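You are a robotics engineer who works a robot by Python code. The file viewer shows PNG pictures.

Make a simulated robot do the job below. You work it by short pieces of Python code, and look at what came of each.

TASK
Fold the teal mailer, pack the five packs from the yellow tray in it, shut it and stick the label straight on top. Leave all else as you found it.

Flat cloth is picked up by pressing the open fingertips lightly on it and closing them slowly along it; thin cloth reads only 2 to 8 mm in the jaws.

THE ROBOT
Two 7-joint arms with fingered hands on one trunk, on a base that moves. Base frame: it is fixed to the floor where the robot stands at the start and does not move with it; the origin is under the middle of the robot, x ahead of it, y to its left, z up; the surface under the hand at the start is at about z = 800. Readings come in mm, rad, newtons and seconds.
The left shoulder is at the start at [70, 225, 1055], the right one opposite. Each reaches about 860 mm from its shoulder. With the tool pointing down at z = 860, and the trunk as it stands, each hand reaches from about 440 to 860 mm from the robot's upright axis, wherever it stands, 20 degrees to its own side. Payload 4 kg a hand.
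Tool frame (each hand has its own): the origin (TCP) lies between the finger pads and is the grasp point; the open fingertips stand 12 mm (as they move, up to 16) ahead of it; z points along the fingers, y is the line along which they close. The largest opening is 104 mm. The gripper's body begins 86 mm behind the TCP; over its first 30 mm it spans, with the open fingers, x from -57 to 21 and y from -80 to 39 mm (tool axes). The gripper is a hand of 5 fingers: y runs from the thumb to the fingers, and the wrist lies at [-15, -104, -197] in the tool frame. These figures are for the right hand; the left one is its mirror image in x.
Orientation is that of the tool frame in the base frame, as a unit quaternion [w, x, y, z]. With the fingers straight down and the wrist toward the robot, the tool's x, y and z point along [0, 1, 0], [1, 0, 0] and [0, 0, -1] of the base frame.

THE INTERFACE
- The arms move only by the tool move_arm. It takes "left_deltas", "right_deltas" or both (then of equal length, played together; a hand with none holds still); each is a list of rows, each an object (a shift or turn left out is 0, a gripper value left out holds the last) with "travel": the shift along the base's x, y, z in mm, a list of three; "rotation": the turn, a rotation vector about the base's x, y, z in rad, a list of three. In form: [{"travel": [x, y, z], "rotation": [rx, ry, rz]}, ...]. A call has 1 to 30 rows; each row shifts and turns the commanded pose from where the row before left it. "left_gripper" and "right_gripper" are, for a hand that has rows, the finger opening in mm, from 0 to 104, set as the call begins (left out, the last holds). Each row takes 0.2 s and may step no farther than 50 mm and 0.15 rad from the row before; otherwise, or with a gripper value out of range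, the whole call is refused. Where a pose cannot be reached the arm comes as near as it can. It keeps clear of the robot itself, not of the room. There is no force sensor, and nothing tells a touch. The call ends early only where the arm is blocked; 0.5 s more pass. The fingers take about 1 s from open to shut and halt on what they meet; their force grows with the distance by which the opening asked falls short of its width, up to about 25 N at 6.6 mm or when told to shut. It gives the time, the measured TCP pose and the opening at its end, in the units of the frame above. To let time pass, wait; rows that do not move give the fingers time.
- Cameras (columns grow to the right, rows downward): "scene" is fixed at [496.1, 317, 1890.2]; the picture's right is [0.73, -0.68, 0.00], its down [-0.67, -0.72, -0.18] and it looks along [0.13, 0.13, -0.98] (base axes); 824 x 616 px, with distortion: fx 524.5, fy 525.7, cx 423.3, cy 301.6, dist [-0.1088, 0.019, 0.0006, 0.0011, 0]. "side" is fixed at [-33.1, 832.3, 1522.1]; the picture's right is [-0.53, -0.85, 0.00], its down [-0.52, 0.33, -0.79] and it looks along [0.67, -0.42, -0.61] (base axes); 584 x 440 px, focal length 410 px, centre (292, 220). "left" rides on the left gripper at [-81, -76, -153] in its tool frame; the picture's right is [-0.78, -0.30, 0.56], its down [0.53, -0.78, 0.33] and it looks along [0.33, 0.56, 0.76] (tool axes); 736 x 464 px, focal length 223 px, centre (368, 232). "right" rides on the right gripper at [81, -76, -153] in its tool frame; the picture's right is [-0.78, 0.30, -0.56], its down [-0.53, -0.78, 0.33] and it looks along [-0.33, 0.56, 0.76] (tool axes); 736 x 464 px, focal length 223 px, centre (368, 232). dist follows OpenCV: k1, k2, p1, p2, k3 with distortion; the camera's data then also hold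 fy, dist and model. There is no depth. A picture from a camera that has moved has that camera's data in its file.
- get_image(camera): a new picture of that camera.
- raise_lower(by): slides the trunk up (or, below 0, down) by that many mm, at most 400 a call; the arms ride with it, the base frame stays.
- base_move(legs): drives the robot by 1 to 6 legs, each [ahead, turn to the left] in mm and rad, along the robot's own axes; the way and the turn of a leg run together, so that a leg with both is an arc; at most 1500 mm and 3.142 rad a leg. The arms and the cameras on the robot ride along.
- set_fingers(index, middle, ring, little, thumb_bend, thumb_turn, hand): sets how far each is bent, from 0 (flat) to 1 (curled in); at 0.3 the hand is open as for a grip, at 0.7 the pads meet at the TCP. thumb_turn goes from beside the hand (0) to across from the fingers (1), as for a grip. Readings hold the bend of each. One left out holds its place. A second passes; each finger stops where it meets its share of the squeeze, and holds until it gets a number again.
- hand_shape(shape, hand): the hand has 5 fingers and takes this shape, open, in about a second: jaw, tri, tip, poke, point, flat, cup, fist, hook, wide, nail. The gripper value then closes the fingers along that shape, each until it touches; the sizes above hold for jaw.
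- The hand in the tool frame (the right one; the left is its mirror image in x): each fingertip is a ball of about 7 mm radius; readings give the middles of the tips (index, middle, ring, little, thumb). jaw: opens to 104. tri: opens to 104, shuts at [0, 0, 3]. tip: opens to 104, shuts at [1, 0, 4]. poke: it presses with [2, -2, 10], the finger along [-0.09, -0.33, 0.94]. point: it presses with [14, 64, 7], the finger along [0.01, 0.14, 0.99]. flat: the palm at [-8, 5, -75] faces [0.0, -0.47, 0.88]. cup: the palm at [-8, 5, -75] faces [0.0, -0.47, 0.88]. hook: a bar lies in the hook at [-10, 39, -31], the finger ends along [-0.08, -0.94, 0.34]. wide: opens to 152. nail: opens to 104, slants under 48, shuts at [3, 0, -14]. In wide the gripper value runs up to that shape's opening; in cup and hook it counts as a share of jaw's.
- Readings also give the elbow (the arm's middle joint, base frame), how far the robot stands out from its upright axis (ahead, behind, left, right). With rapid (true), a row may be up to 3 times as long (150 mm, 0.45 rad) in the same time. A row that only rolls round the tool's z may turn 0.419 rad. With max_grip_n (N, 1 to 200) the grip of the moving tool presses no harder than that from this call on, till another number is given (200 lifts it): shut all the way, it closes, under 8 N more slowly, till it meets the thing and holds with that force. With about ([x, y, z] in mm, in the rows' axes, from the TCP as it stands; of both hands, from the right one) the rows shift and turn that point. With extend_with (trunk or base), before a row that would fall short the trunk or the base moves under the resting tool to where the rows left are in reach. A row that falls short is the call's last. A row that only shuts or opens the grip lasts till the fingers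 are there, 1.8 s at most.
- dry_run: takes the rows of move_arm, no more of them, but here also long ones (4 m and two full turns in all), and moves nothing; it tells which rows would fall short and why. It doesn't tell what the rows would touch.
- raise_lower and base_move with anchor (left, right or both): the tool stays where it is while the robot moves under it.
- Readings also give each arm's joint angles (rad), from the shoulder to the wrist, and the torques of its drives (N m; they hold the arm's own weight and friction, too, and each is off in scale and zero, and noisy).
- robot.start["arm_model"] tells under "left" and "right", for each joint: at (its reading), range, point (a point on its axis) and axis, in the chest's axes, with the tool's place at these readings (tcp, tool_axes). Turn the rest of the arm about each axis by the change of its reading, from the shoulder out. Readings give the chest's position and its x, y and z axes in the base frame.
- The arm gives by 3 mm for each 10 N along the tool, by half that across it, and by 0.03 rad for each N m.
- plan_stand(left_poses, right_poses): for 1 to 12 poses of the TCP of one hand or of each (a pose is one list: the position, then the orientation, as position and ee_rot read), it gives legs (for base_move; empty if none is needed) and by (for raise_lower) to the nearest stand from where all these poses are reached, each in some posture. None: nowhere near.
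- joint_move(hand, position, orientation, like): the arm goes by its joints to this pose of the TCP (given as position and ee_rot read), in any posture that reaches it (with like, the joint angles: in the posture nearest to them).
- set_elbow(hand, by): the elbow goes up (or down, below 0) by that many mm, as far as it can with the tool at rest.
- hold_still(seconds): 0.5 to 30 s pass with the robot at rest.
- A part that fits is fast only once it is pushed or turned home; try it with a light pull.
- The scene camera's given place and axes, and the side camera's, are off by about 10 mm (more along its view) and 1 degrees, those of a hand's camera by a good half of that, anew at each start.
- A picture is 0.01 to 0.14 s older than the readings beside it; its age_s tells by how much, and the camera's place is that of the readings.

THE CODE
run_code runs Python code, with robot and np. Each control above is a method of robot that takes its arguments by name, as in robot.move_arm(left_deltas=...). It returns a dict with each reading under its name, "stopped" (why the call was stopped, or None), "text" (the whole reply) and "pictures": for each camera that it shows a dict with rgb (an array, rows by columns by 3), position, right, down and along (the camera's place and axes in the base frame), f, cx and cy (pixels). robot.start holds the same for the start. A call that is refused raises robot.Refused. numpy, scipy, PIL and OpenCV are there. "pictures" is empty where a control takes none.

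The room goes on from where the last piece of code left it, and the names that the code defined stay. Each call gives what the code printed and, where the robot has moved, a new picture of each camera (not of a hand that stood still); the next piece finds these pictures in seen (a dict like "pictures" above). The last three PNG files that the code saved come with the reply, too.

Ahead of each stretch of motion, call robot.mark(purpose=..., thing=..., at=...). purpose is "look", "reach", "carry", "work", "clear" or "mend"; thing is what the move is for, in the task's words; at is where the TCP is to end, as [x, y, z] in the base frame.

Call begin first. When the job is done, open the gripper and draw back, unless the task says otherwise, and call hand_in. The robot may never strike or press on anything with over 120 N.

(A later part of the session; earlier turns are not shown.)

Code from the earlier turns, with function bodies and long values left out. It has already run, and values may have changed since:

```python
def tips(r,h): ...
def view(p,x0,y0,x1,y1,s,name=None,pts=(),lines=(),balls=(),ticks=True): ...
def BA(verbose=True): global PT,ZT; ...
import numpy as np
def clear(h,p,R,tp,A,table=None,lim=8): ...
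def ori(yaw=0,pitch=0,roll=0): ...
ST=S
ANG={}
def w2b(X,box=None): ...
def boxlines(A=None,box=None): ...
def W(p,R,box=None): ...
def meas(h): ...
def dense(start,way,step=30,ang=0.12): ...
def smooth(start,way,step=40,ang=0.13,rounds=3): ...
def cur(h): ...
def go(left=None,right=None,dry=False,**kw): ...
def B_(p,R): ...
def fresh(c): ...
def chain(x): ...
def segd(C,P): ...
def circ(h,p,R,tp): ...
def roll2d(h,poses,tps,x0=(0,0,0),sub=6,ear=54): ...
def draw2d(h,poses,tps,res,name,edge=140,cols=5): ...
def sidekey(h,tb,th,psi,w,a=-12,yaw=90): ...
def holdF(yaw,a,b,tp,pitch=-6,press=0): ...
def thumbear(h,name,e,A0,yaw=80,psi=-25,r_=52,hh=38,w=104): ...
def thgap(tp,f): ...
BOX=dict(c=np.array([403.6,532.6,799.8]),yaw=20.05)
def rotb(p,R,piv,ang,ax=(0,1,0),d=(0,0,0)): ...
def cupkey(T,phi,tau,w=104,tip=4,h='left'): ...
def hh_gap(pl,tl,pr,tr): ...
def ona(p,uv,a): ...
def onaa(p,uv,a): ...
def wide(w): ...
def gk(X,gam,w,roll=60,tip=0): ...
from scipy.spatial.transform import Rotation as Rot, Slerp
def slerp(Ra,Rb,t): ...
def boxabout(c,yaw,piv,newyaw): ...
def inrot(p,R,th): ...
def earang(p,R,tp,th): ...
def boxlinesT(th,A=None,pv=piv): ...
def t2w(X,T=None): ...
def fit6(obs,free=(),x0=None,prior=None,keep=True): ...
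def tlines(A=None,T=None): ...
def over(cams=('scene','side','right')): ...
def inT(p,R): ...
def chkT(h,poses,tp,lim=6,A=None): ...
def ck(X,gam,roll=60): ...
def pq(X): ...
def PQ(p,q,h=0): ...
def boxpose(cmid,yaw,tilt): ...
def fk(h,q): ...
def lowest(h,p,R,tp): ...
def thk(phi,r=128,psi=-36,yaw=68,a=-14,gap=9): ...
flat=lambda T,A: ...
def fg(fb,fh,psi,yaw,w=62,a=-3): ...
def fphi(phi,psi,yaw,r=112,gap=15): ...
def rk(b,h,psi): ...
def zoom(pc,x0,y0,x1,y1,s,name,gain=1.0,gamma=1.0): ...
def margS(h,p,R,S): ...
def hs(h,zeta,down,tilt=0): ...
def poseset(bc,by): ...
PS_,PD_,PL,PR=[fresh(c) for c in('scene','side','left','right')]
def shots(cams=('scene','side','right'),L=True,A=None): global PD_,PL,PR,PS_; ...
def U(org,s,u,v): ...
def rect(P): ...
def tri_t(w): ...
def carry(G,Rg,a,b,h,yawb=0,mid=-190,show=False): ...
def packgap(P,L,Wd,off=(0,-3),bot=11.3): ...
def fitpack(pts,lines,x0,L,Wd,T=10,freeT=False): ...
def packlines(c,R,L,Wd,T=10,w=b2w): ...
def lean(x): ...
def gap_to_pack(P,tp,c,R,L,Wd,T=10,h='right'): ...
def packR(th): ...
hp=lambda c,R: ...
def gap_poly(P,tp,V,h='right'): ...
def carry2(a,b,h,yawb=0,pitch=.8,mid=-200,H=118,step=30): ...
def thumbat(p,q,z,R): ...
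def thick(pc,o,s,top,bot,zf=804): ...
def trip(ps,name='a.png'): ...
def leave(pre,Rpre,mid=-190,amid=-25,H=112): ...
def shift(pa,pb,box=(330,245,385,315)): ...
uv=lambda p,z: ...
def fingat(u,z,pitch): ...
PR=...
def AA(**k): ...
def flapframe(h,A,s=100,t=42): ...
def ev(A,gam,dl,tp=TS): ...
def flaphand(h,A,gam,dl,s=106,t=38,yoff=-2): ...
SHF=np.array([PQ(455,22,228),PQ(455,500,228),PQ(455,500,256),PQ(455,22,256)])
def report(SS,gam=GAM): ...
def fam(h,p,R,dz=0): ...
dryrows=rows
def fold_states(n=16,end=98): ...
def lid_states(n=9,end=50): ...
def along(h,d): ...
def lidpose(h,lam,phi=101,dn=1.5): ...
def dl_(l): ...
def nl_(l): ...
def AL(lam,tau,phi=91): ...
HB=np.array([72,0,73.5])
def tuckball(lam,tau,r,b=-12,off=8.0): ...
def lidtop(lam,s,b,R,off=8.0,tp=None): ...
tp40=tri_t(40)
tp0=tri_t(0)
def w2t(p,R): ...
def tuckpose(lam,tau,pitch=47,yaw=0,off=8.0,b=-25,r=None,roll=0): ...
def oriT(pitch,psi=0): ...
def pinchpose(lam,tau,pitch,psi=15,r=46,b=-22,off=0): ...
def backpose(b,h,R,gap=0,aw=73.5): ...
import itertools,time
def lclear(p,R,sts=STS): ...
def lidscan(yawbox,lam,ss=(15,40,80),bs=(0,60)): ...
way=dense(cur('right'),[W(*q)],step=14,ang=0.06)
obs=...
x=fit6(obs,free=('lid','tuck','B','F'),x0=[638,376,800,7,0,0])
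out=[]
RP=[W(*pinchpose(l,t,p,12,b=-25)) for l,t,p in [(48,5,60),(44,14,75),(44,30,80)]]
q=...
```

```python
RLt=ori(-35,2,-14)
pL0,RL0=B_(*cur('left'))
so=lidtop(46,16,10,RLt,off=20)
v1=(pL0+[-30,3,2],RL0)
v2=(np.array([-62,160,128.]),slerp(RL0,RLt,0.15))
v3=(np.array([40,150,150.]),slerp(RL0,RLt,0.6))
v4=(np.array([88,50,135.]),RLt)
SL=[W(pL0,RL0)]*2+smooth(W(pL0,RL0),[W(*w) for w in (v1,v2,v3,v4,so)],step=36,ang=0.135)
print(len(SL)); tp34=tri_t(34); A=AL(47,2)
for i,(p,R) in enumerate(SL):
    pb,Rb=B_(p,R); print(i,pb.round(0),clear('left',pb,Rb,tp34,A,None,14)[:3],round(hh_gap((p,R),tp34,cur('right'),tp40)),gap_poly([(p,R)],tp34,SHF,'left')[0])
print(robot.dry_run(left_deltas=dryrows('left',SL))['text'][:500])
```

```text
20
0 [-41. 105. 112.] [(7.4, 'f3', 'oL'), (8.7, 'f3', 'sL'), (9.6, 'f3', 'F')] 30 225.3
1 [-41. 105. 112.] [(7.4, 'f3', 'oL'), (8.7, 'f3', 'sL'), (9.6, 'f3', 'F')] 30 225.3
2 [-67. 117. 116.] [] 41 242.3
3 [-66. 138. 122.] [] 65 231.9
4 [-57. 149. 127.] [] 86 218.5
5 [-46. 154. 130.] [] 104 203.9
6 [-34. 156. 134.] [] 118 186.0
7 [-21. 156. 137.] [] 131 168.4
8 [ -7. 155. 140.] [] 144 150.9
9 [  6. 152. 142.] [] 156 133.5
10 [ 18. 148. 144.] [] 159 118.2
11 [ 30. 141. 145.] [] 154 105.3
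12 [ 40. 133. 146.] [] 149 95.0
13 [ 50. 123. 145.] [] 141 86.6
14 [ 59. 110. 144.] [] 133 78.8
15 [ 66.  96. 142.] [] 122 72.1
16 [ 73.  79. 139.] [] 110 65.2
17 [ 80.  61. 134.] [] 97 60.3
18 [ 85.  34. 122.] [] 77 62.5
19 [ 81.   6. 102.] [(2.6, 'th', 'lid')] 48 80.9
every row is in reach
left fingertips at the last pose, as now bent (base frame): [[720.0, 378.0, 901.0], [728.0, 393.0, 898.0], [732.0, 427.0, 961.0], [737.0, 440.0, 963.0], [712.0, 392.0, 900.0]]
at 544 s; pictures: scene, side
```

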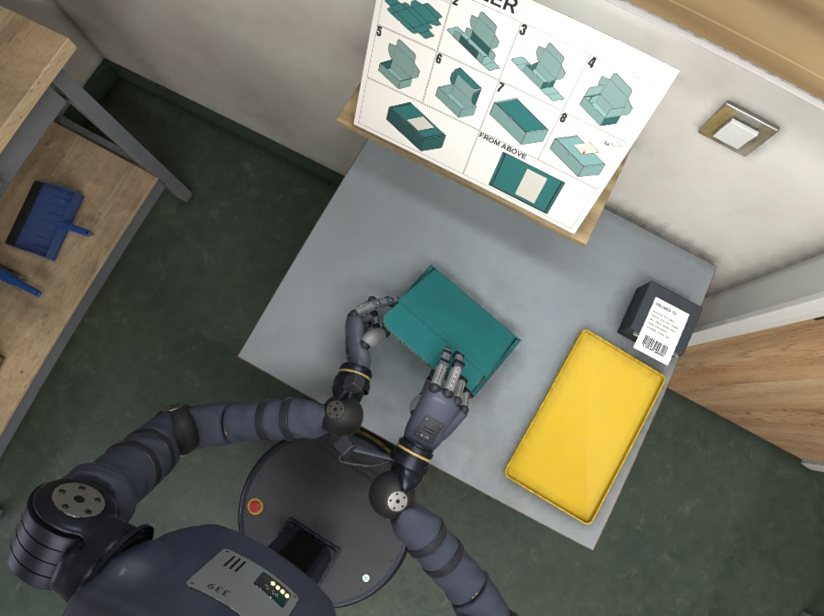

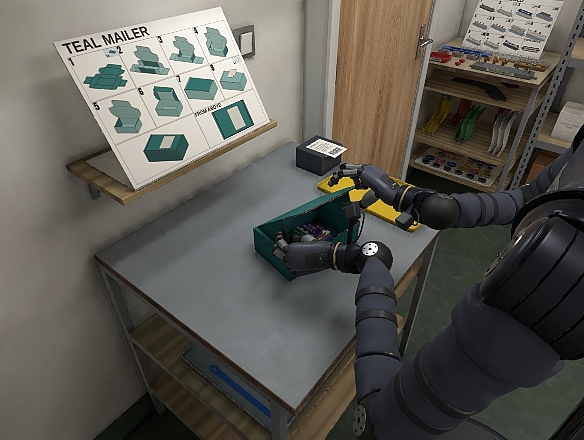

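```python
robot.mark(purpose='clear',thing='left dust flap of the mailer',at=[float(v) for v in SL[5][0]])
go(left=SL[:6],left_gripper=34)
robot.mark(purpose='reach',thing='mailer lid',at=[float(v) for v in SL[-1][0]])
go(left=SL[6:],left_gripper=0,max_grip_n=15)
shots(('scene','side','right'),L=True,A=AL(47,2))
```

```text
left off target [-1.2  1.6 -0.2] turn [ 0.002  0.003 -0.005] w 32.5
left off target [-1.2 -1.2 -0.5] turn [ 0.001  0.003 -0.003] w 0.0
at 551 s; pictures: scene, left, side, a.png, b.png, c.png
```

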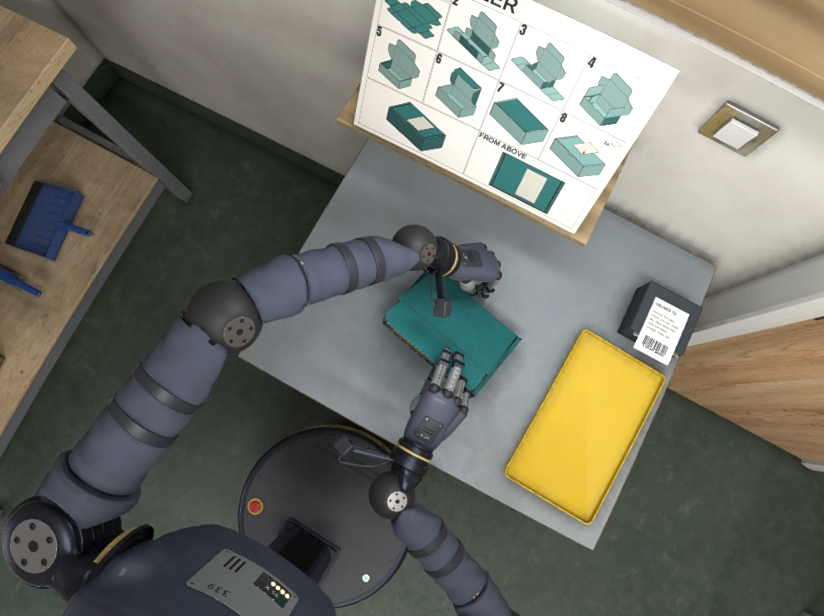

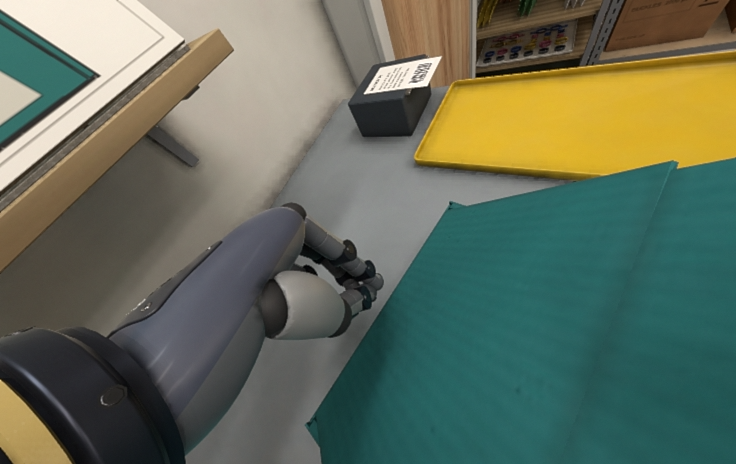

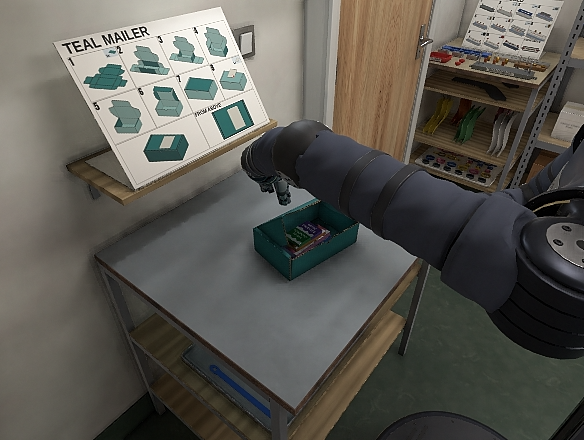

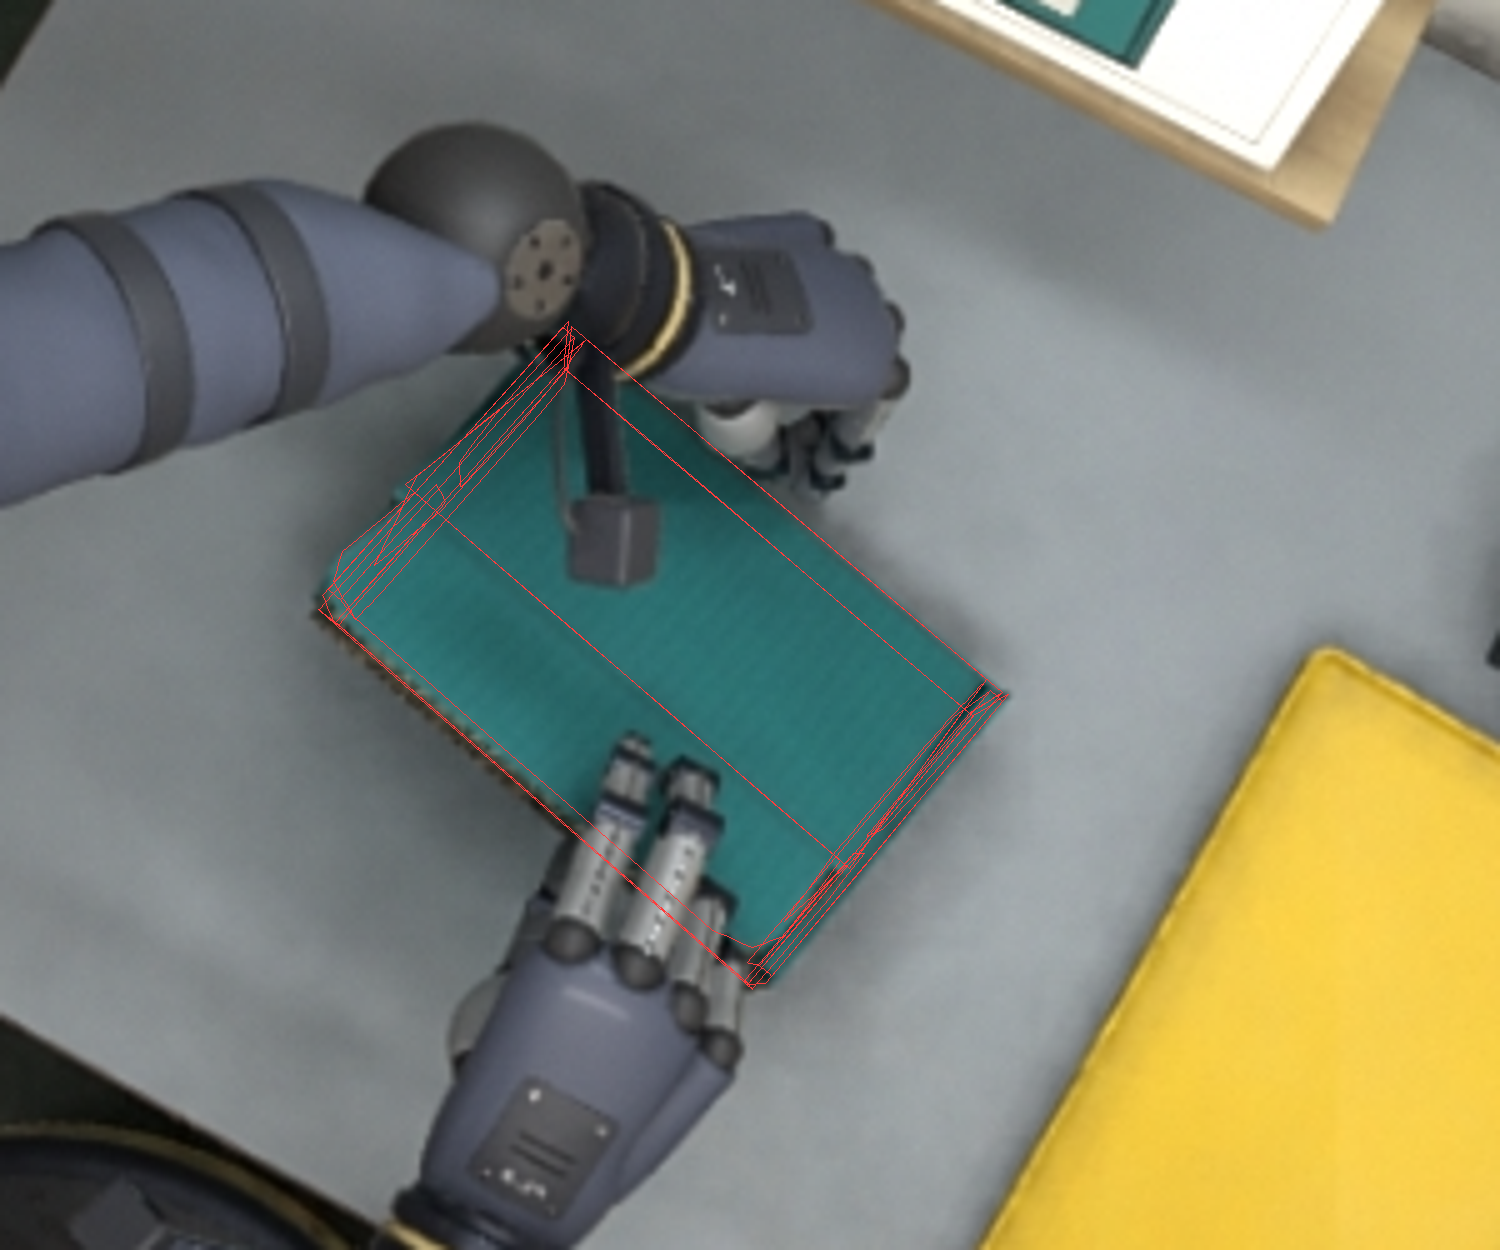

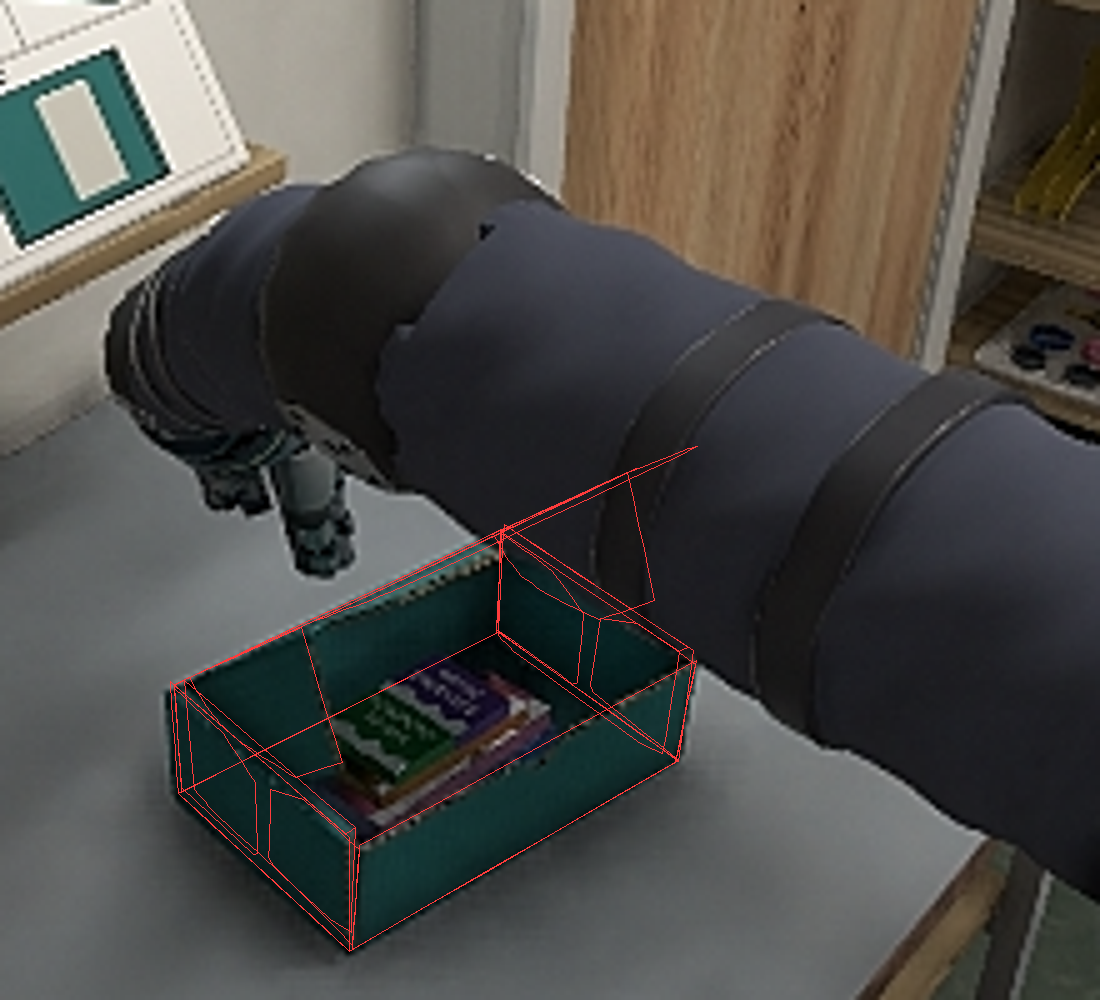

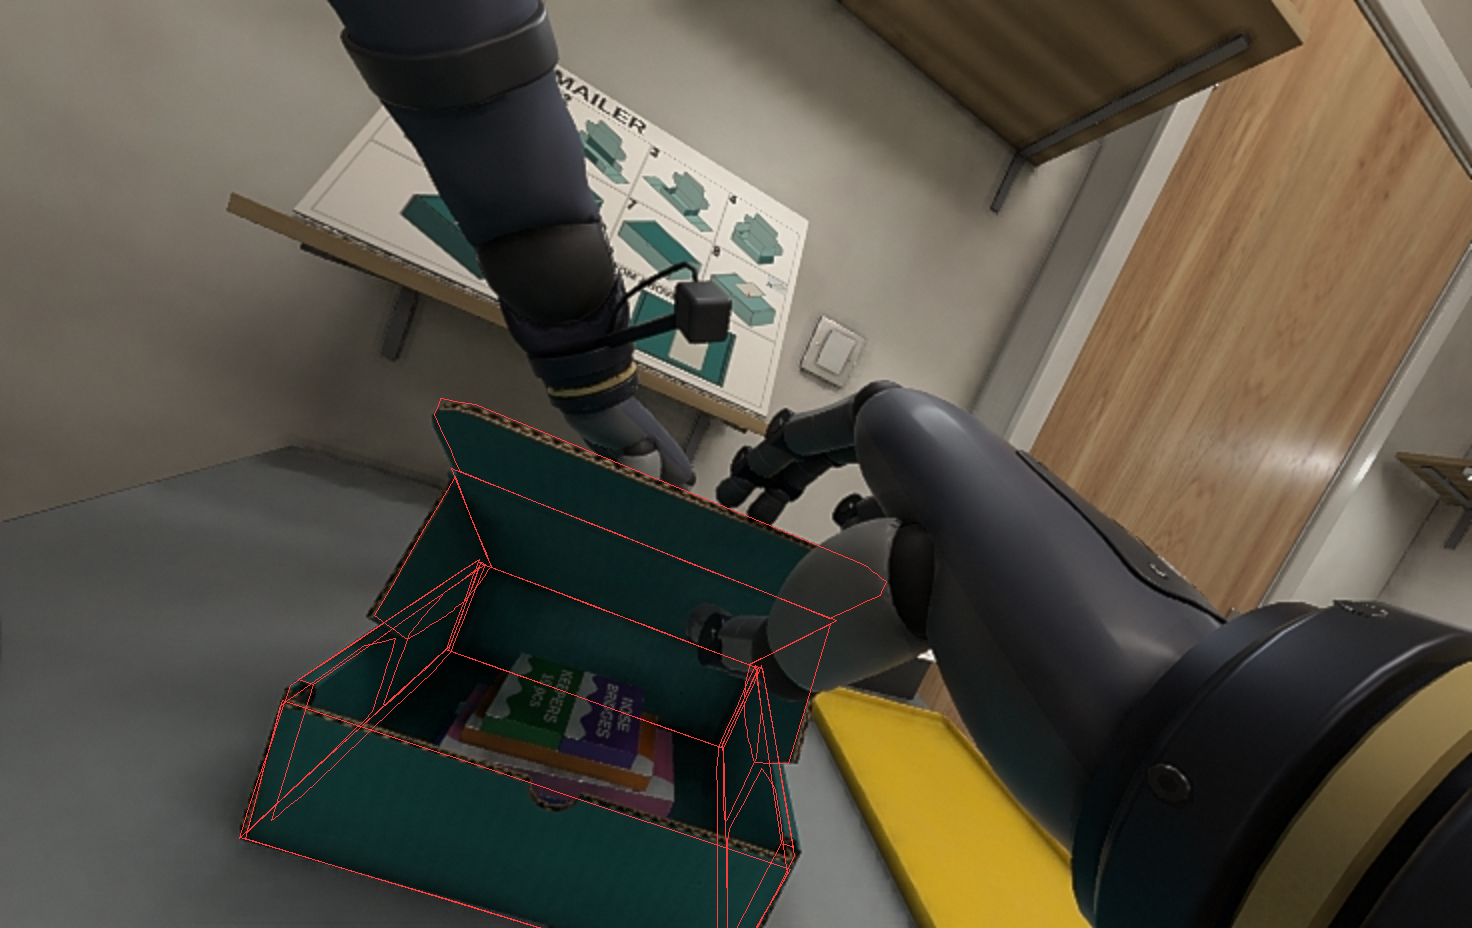

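```python
ANG.update(lid=47,tuck=2,B=90)
view(PL,280,140,736,464,3,'a.png',lines=boxlines(),balls=tips(ST,'left')[[0,1,4]])
zoom(PL,280,140,736,464,3,'b.png',1.4,0.75)
zoom(PR,110,190,420,464,5,'c.png',1.9,0.65)
print(np.round(ST['left_fingertips'],1),[w2b(x).round(1) for x in tips(ST,'left')])
```

```text
[[ -7.5   3.9   4.3]
 [ 11.    1.6   3.2]
 [ 24.4  -3.8 -66. ]
 [ 36.8  -5.2 -71.2]
 [  1.   -2.2   2. ]] [array([78.5, -4. , 99.5]), array([87. , 12.2, 96. ]), array([ 97.9,  40.9, 159.7]), array([104.3,  52.6, 161.7]), array([78.5,  6.7, 99.5])]
at 551 s; pictures: a.png, b.png, c.png
```

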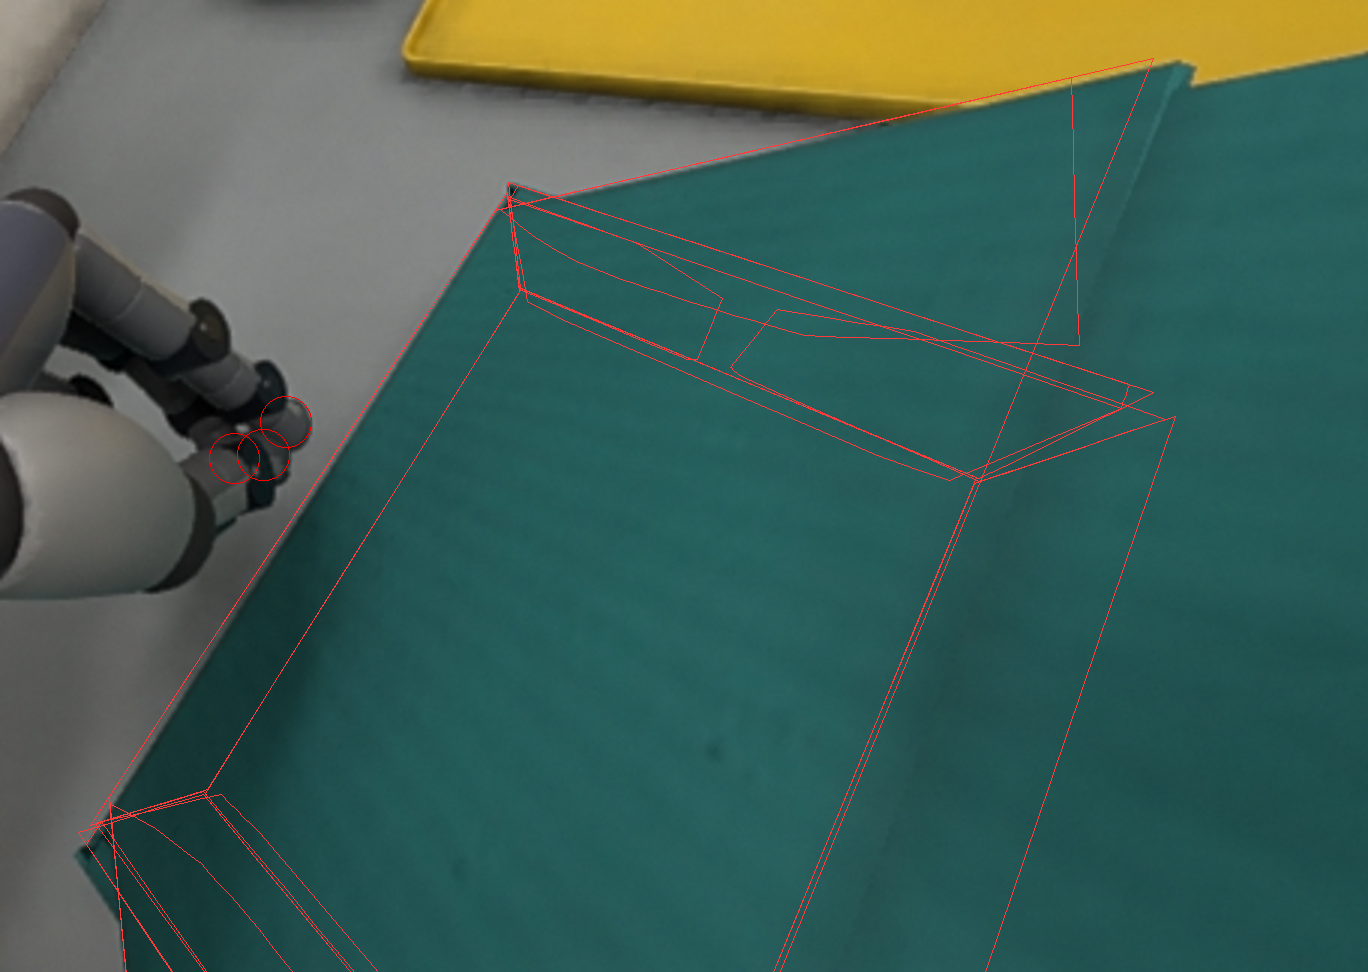

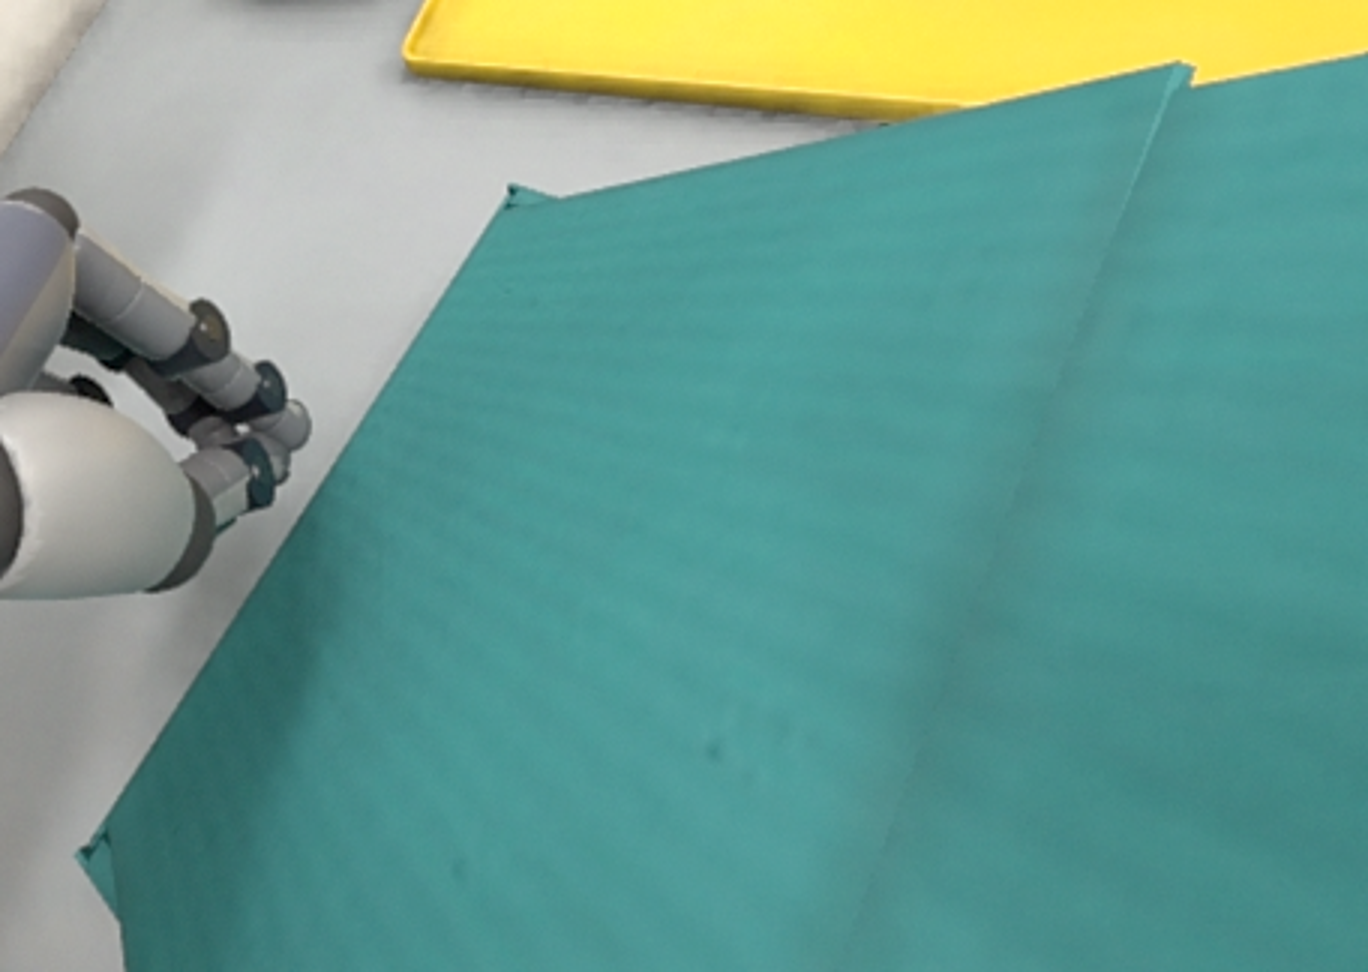

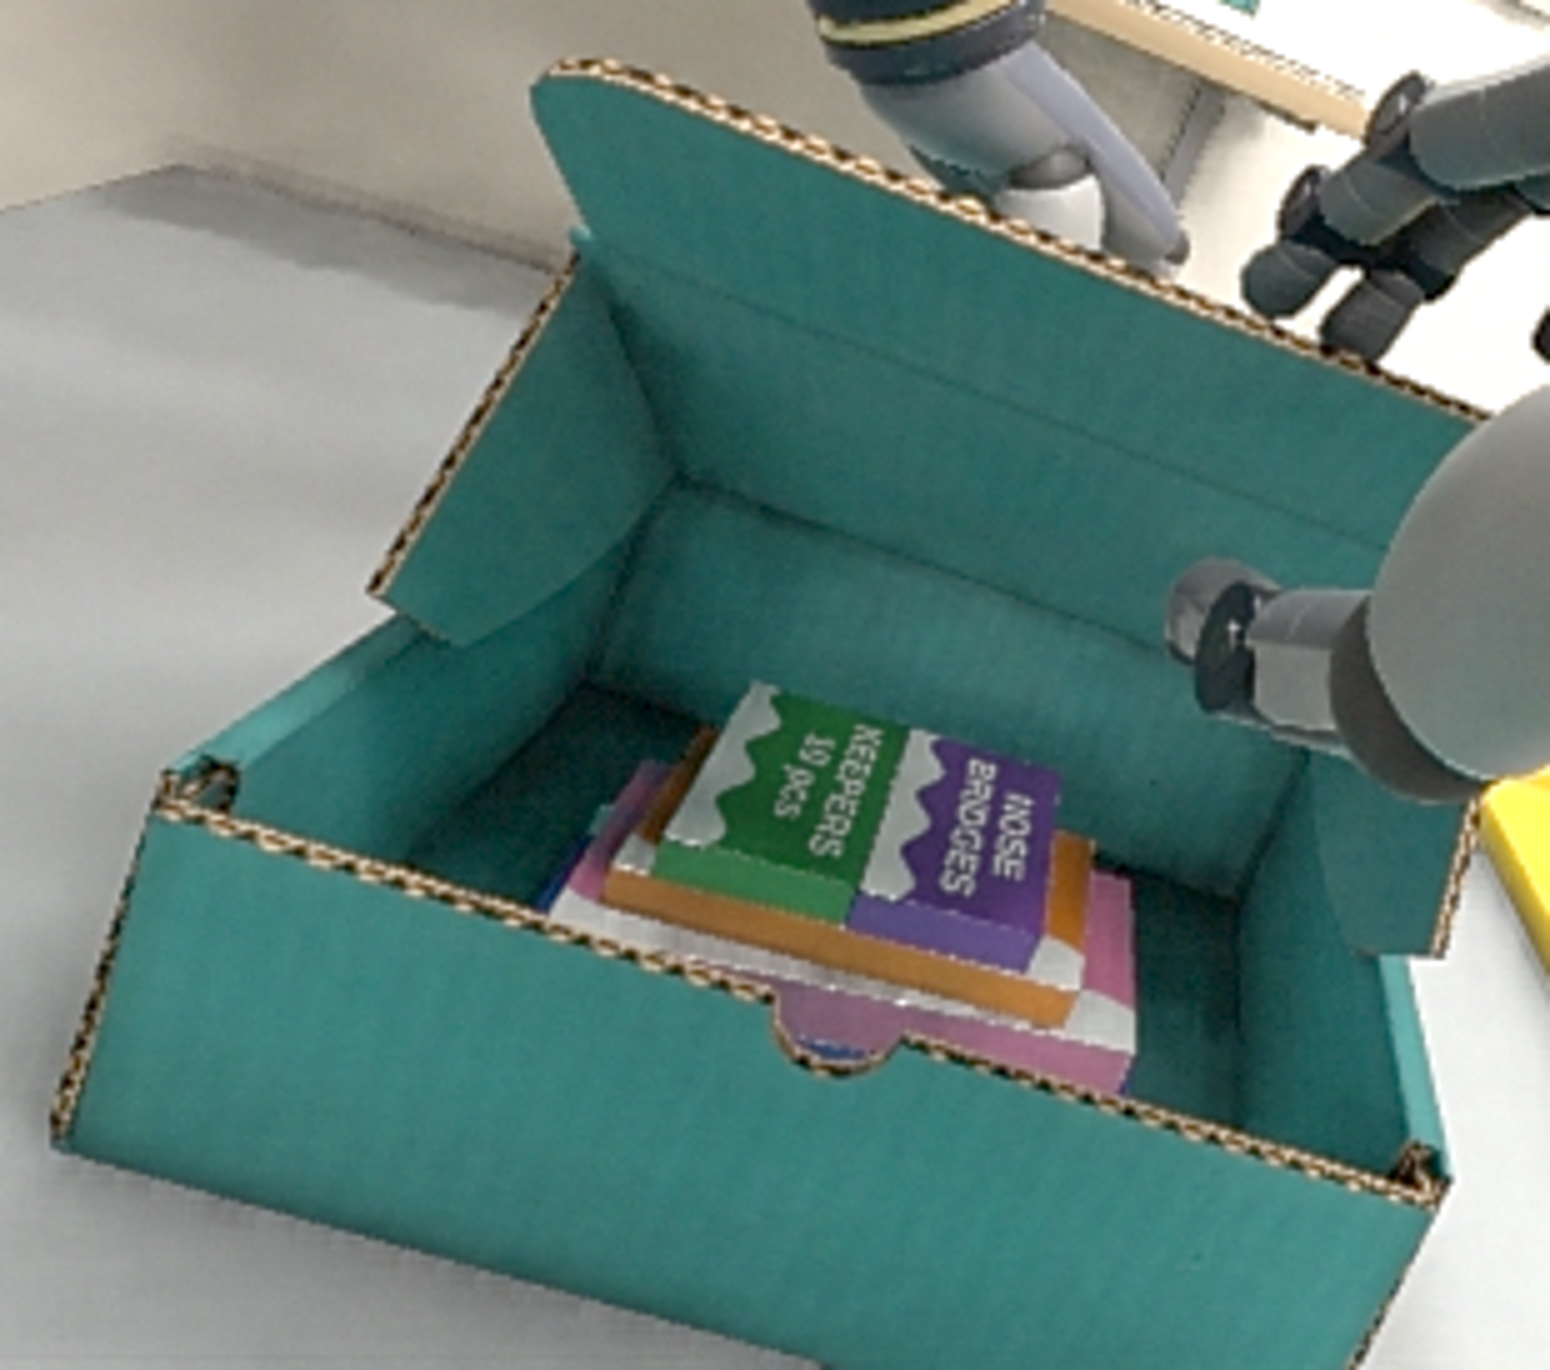

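```python
tpl=np.array(ST['left_fingertips'])[[0,1,4]]
def lidtop2(lam,s,b,R,off=8.0):
    n=nl_(lam); X=tpl@R.T; i=np.argmin(X@n)
    return HB+s*dl_(lam)+off*n+[0,b,0]-X[i],R
def LH(lam,pre=2.0): return W(*lidtop2(lam,17-7*np.radians(lam-47),2,RLt,off=8-pre))
q=pinchpose(47,3,60,12,r=46,b=-25)
print(B_(*cur('right'))[0].round(1),q[0].round(1),clear('right',*B_(*meas('right')),tp40,AL(47,2),None,12)[:4],clear('right',*q,tp40,AL(47,2),None,12)[:4])
wr=dense(cur('right'),[W(*q)],step=8,ang=0.06); 
c=cur('left'); wl=[(c[0]+(LH(47)[0]-c[0])*t,LH(47)[1]) for t in (0.4,0.7,0.88,1)]
print(len(wr),clear('left',*B_(*LH(47)),tp0,AL(47,2),None,6))
robot.mark(purpose='reach',thing='tuck flap of the mailer lid',at=[float(v) for v in wr[-1][0]])
go(left=wl,right=wr)
go(right=[wr[-1]]*8,right_gripper=0,max_grip_n=15)
shots(('scene','side','right'),L=True,A=AL(47,3))
print(np.round(ST['right_fingertips'],1),[w2b(x).round(1) for x in tips(ST,'left')[[0,1,4]]])
```

```text
[-73.4 -31.3 194.5] [-68.6 -25.7 200.3] [(-7.0, 'f3', 'tuck'), (-5.1, 'f2', 'tuck'), (8.4, 'f1', 'tuck'), (8.7, 'f0', 'tuck')] [(1.4, 'f3', 'tuck'), (2.8, 'f2', 'tuck')]
4 [(-6.4, 'th', 'lid'), (-0.2, 'f0', 'lid'), (3.4, 'f1', 'lid'), (4.9, 'f1', 'B')]
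left off target [-0.   1.1  1.4] turn [ 0.002 -0.003 -0.001] w 0.0
right off target [-1.6  0.7  0.3] turn [ 0.001 -0.002 -0.002] w 39.3
right off target [-1.7  0.4  0.7] turn [ 0.    -0.003 -0.001] w 3.3
[[  7.9  10.3   4.1]
 [ -9.2   9.1   3.8]
 [-25.6  -4.  -66.4]
 [-38.4  -6.6 -70.8]
 [ -0.1  -2.8   2. ]] [array([63.4, -7.4, 90.8]), array([72. ,  8.8, 87.3]), array([63.3,  3.9, 91.2])]
at 556 s; pictures: scene, right, left, side, a.png, b.png, c.png
```

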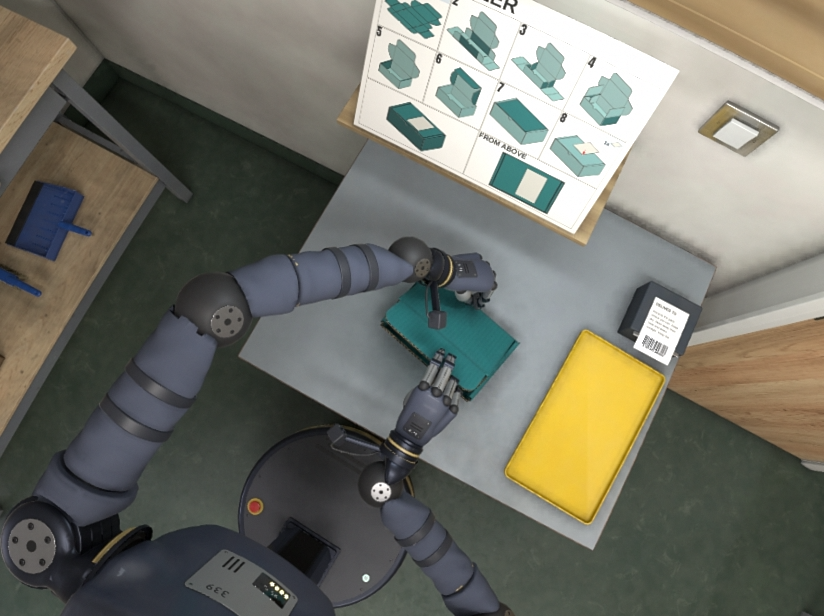

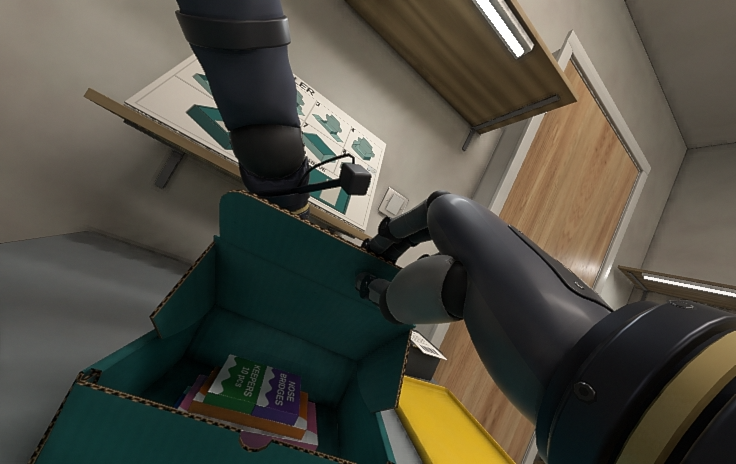

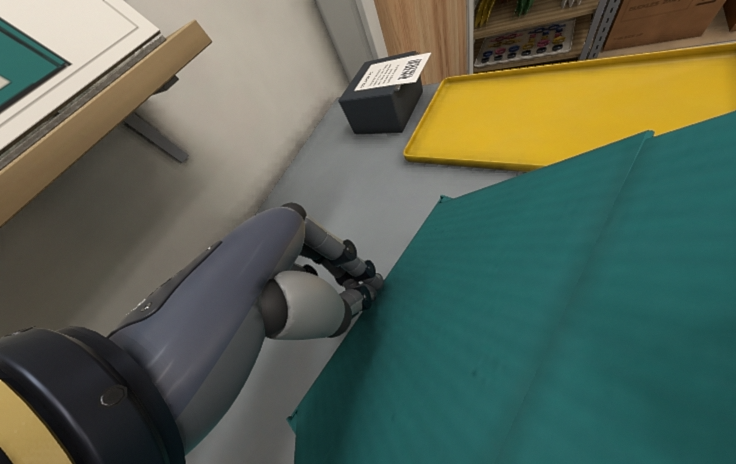

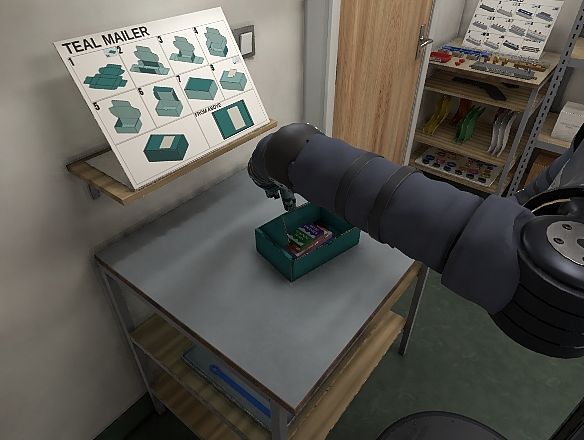

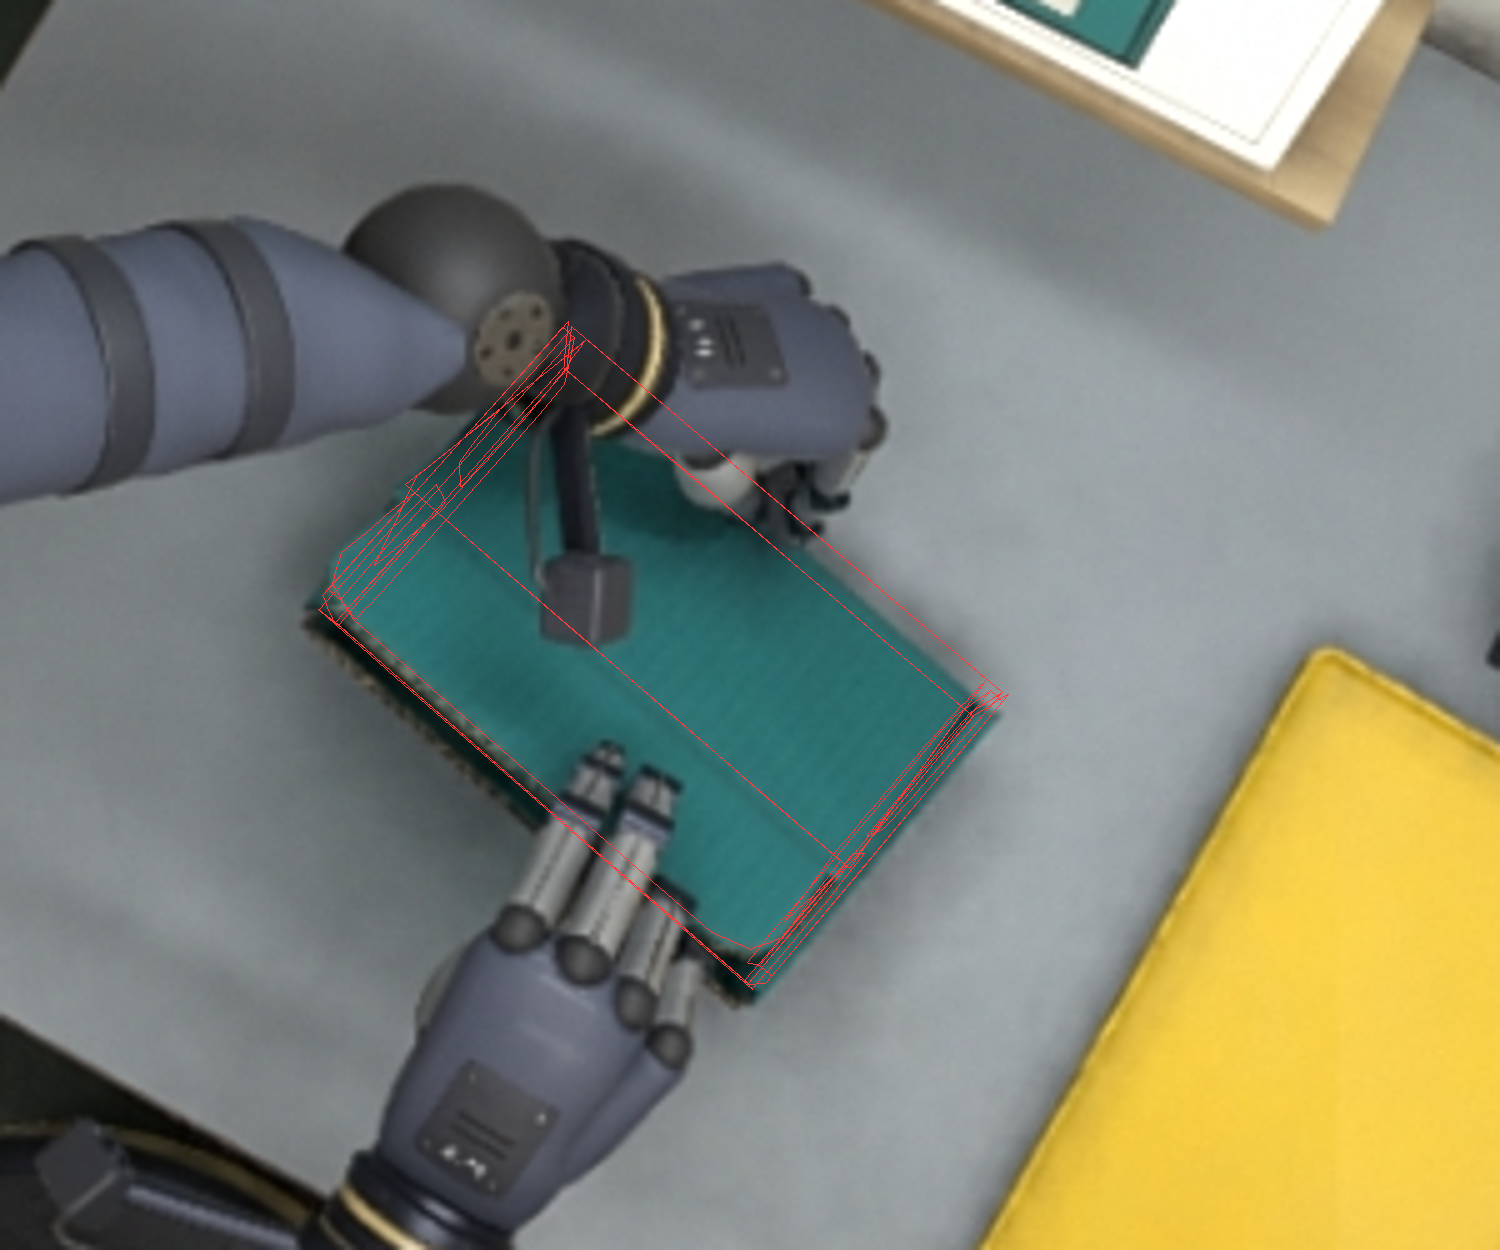

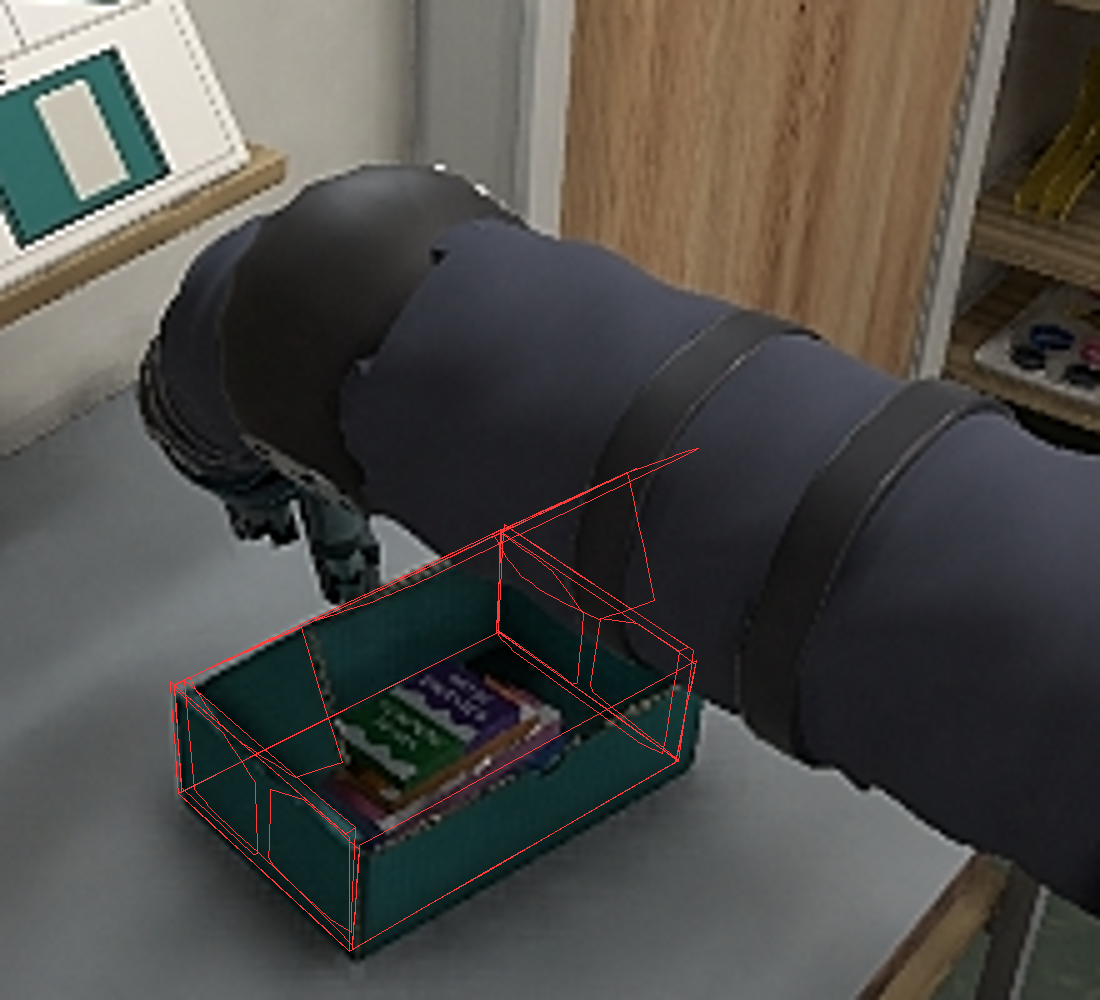

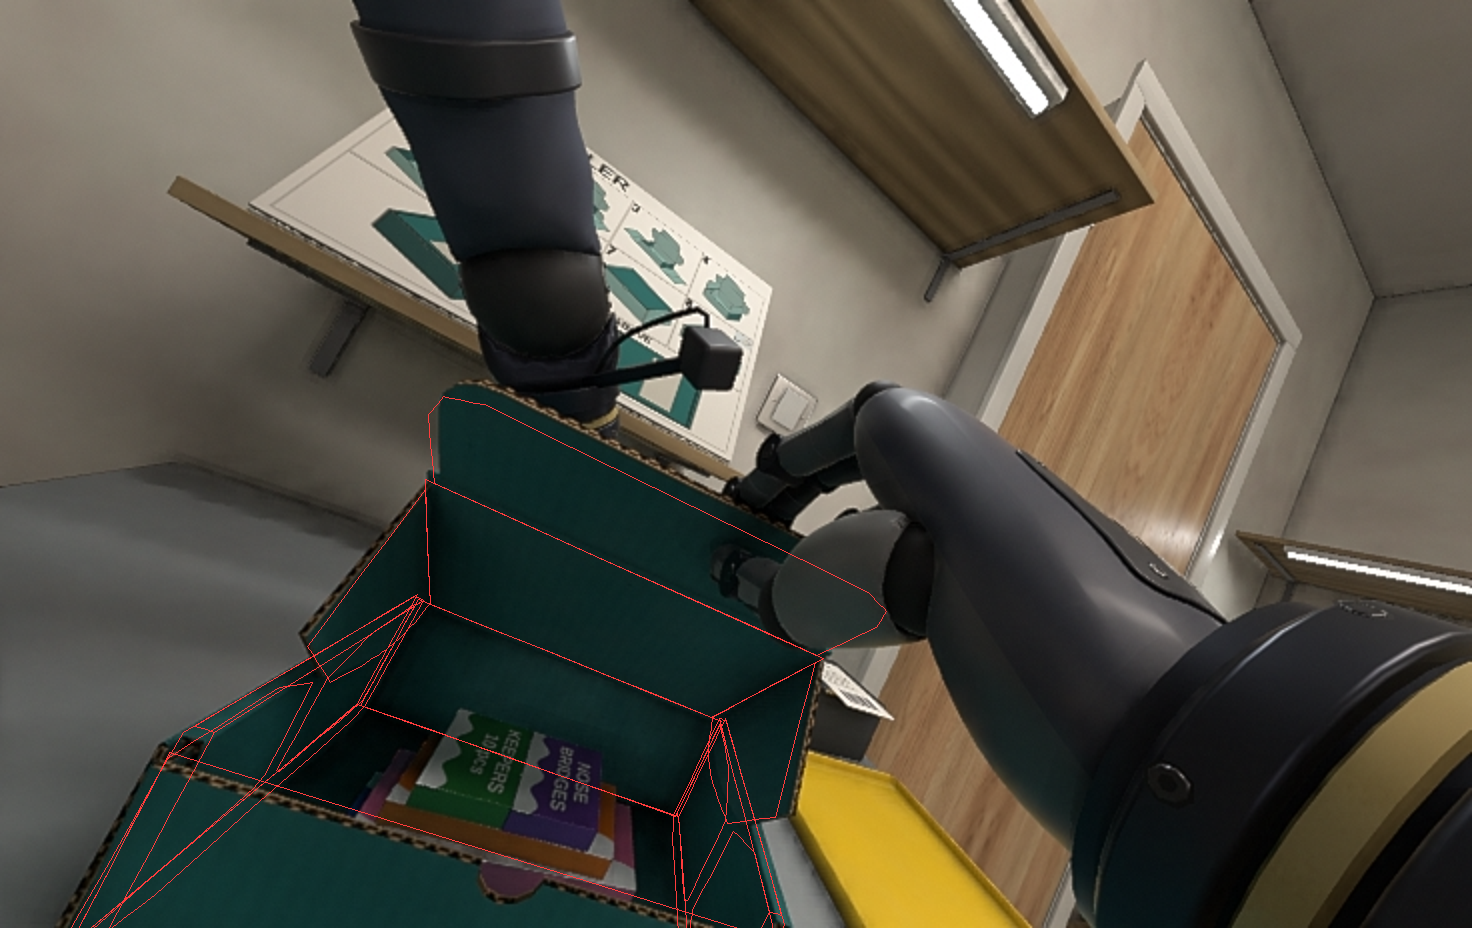

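```python
zoom(PL,270,110,736,464,3,'a.png',1.4,0.75); zoom(PR,20,170,450,464,3,'b.png',1.9,0.65); zoom(PD_,240,160,380,295,9,'c.png',1.3,0.75)
```

```text
at 556 s; pictures: a.png, b.png, c.png
```

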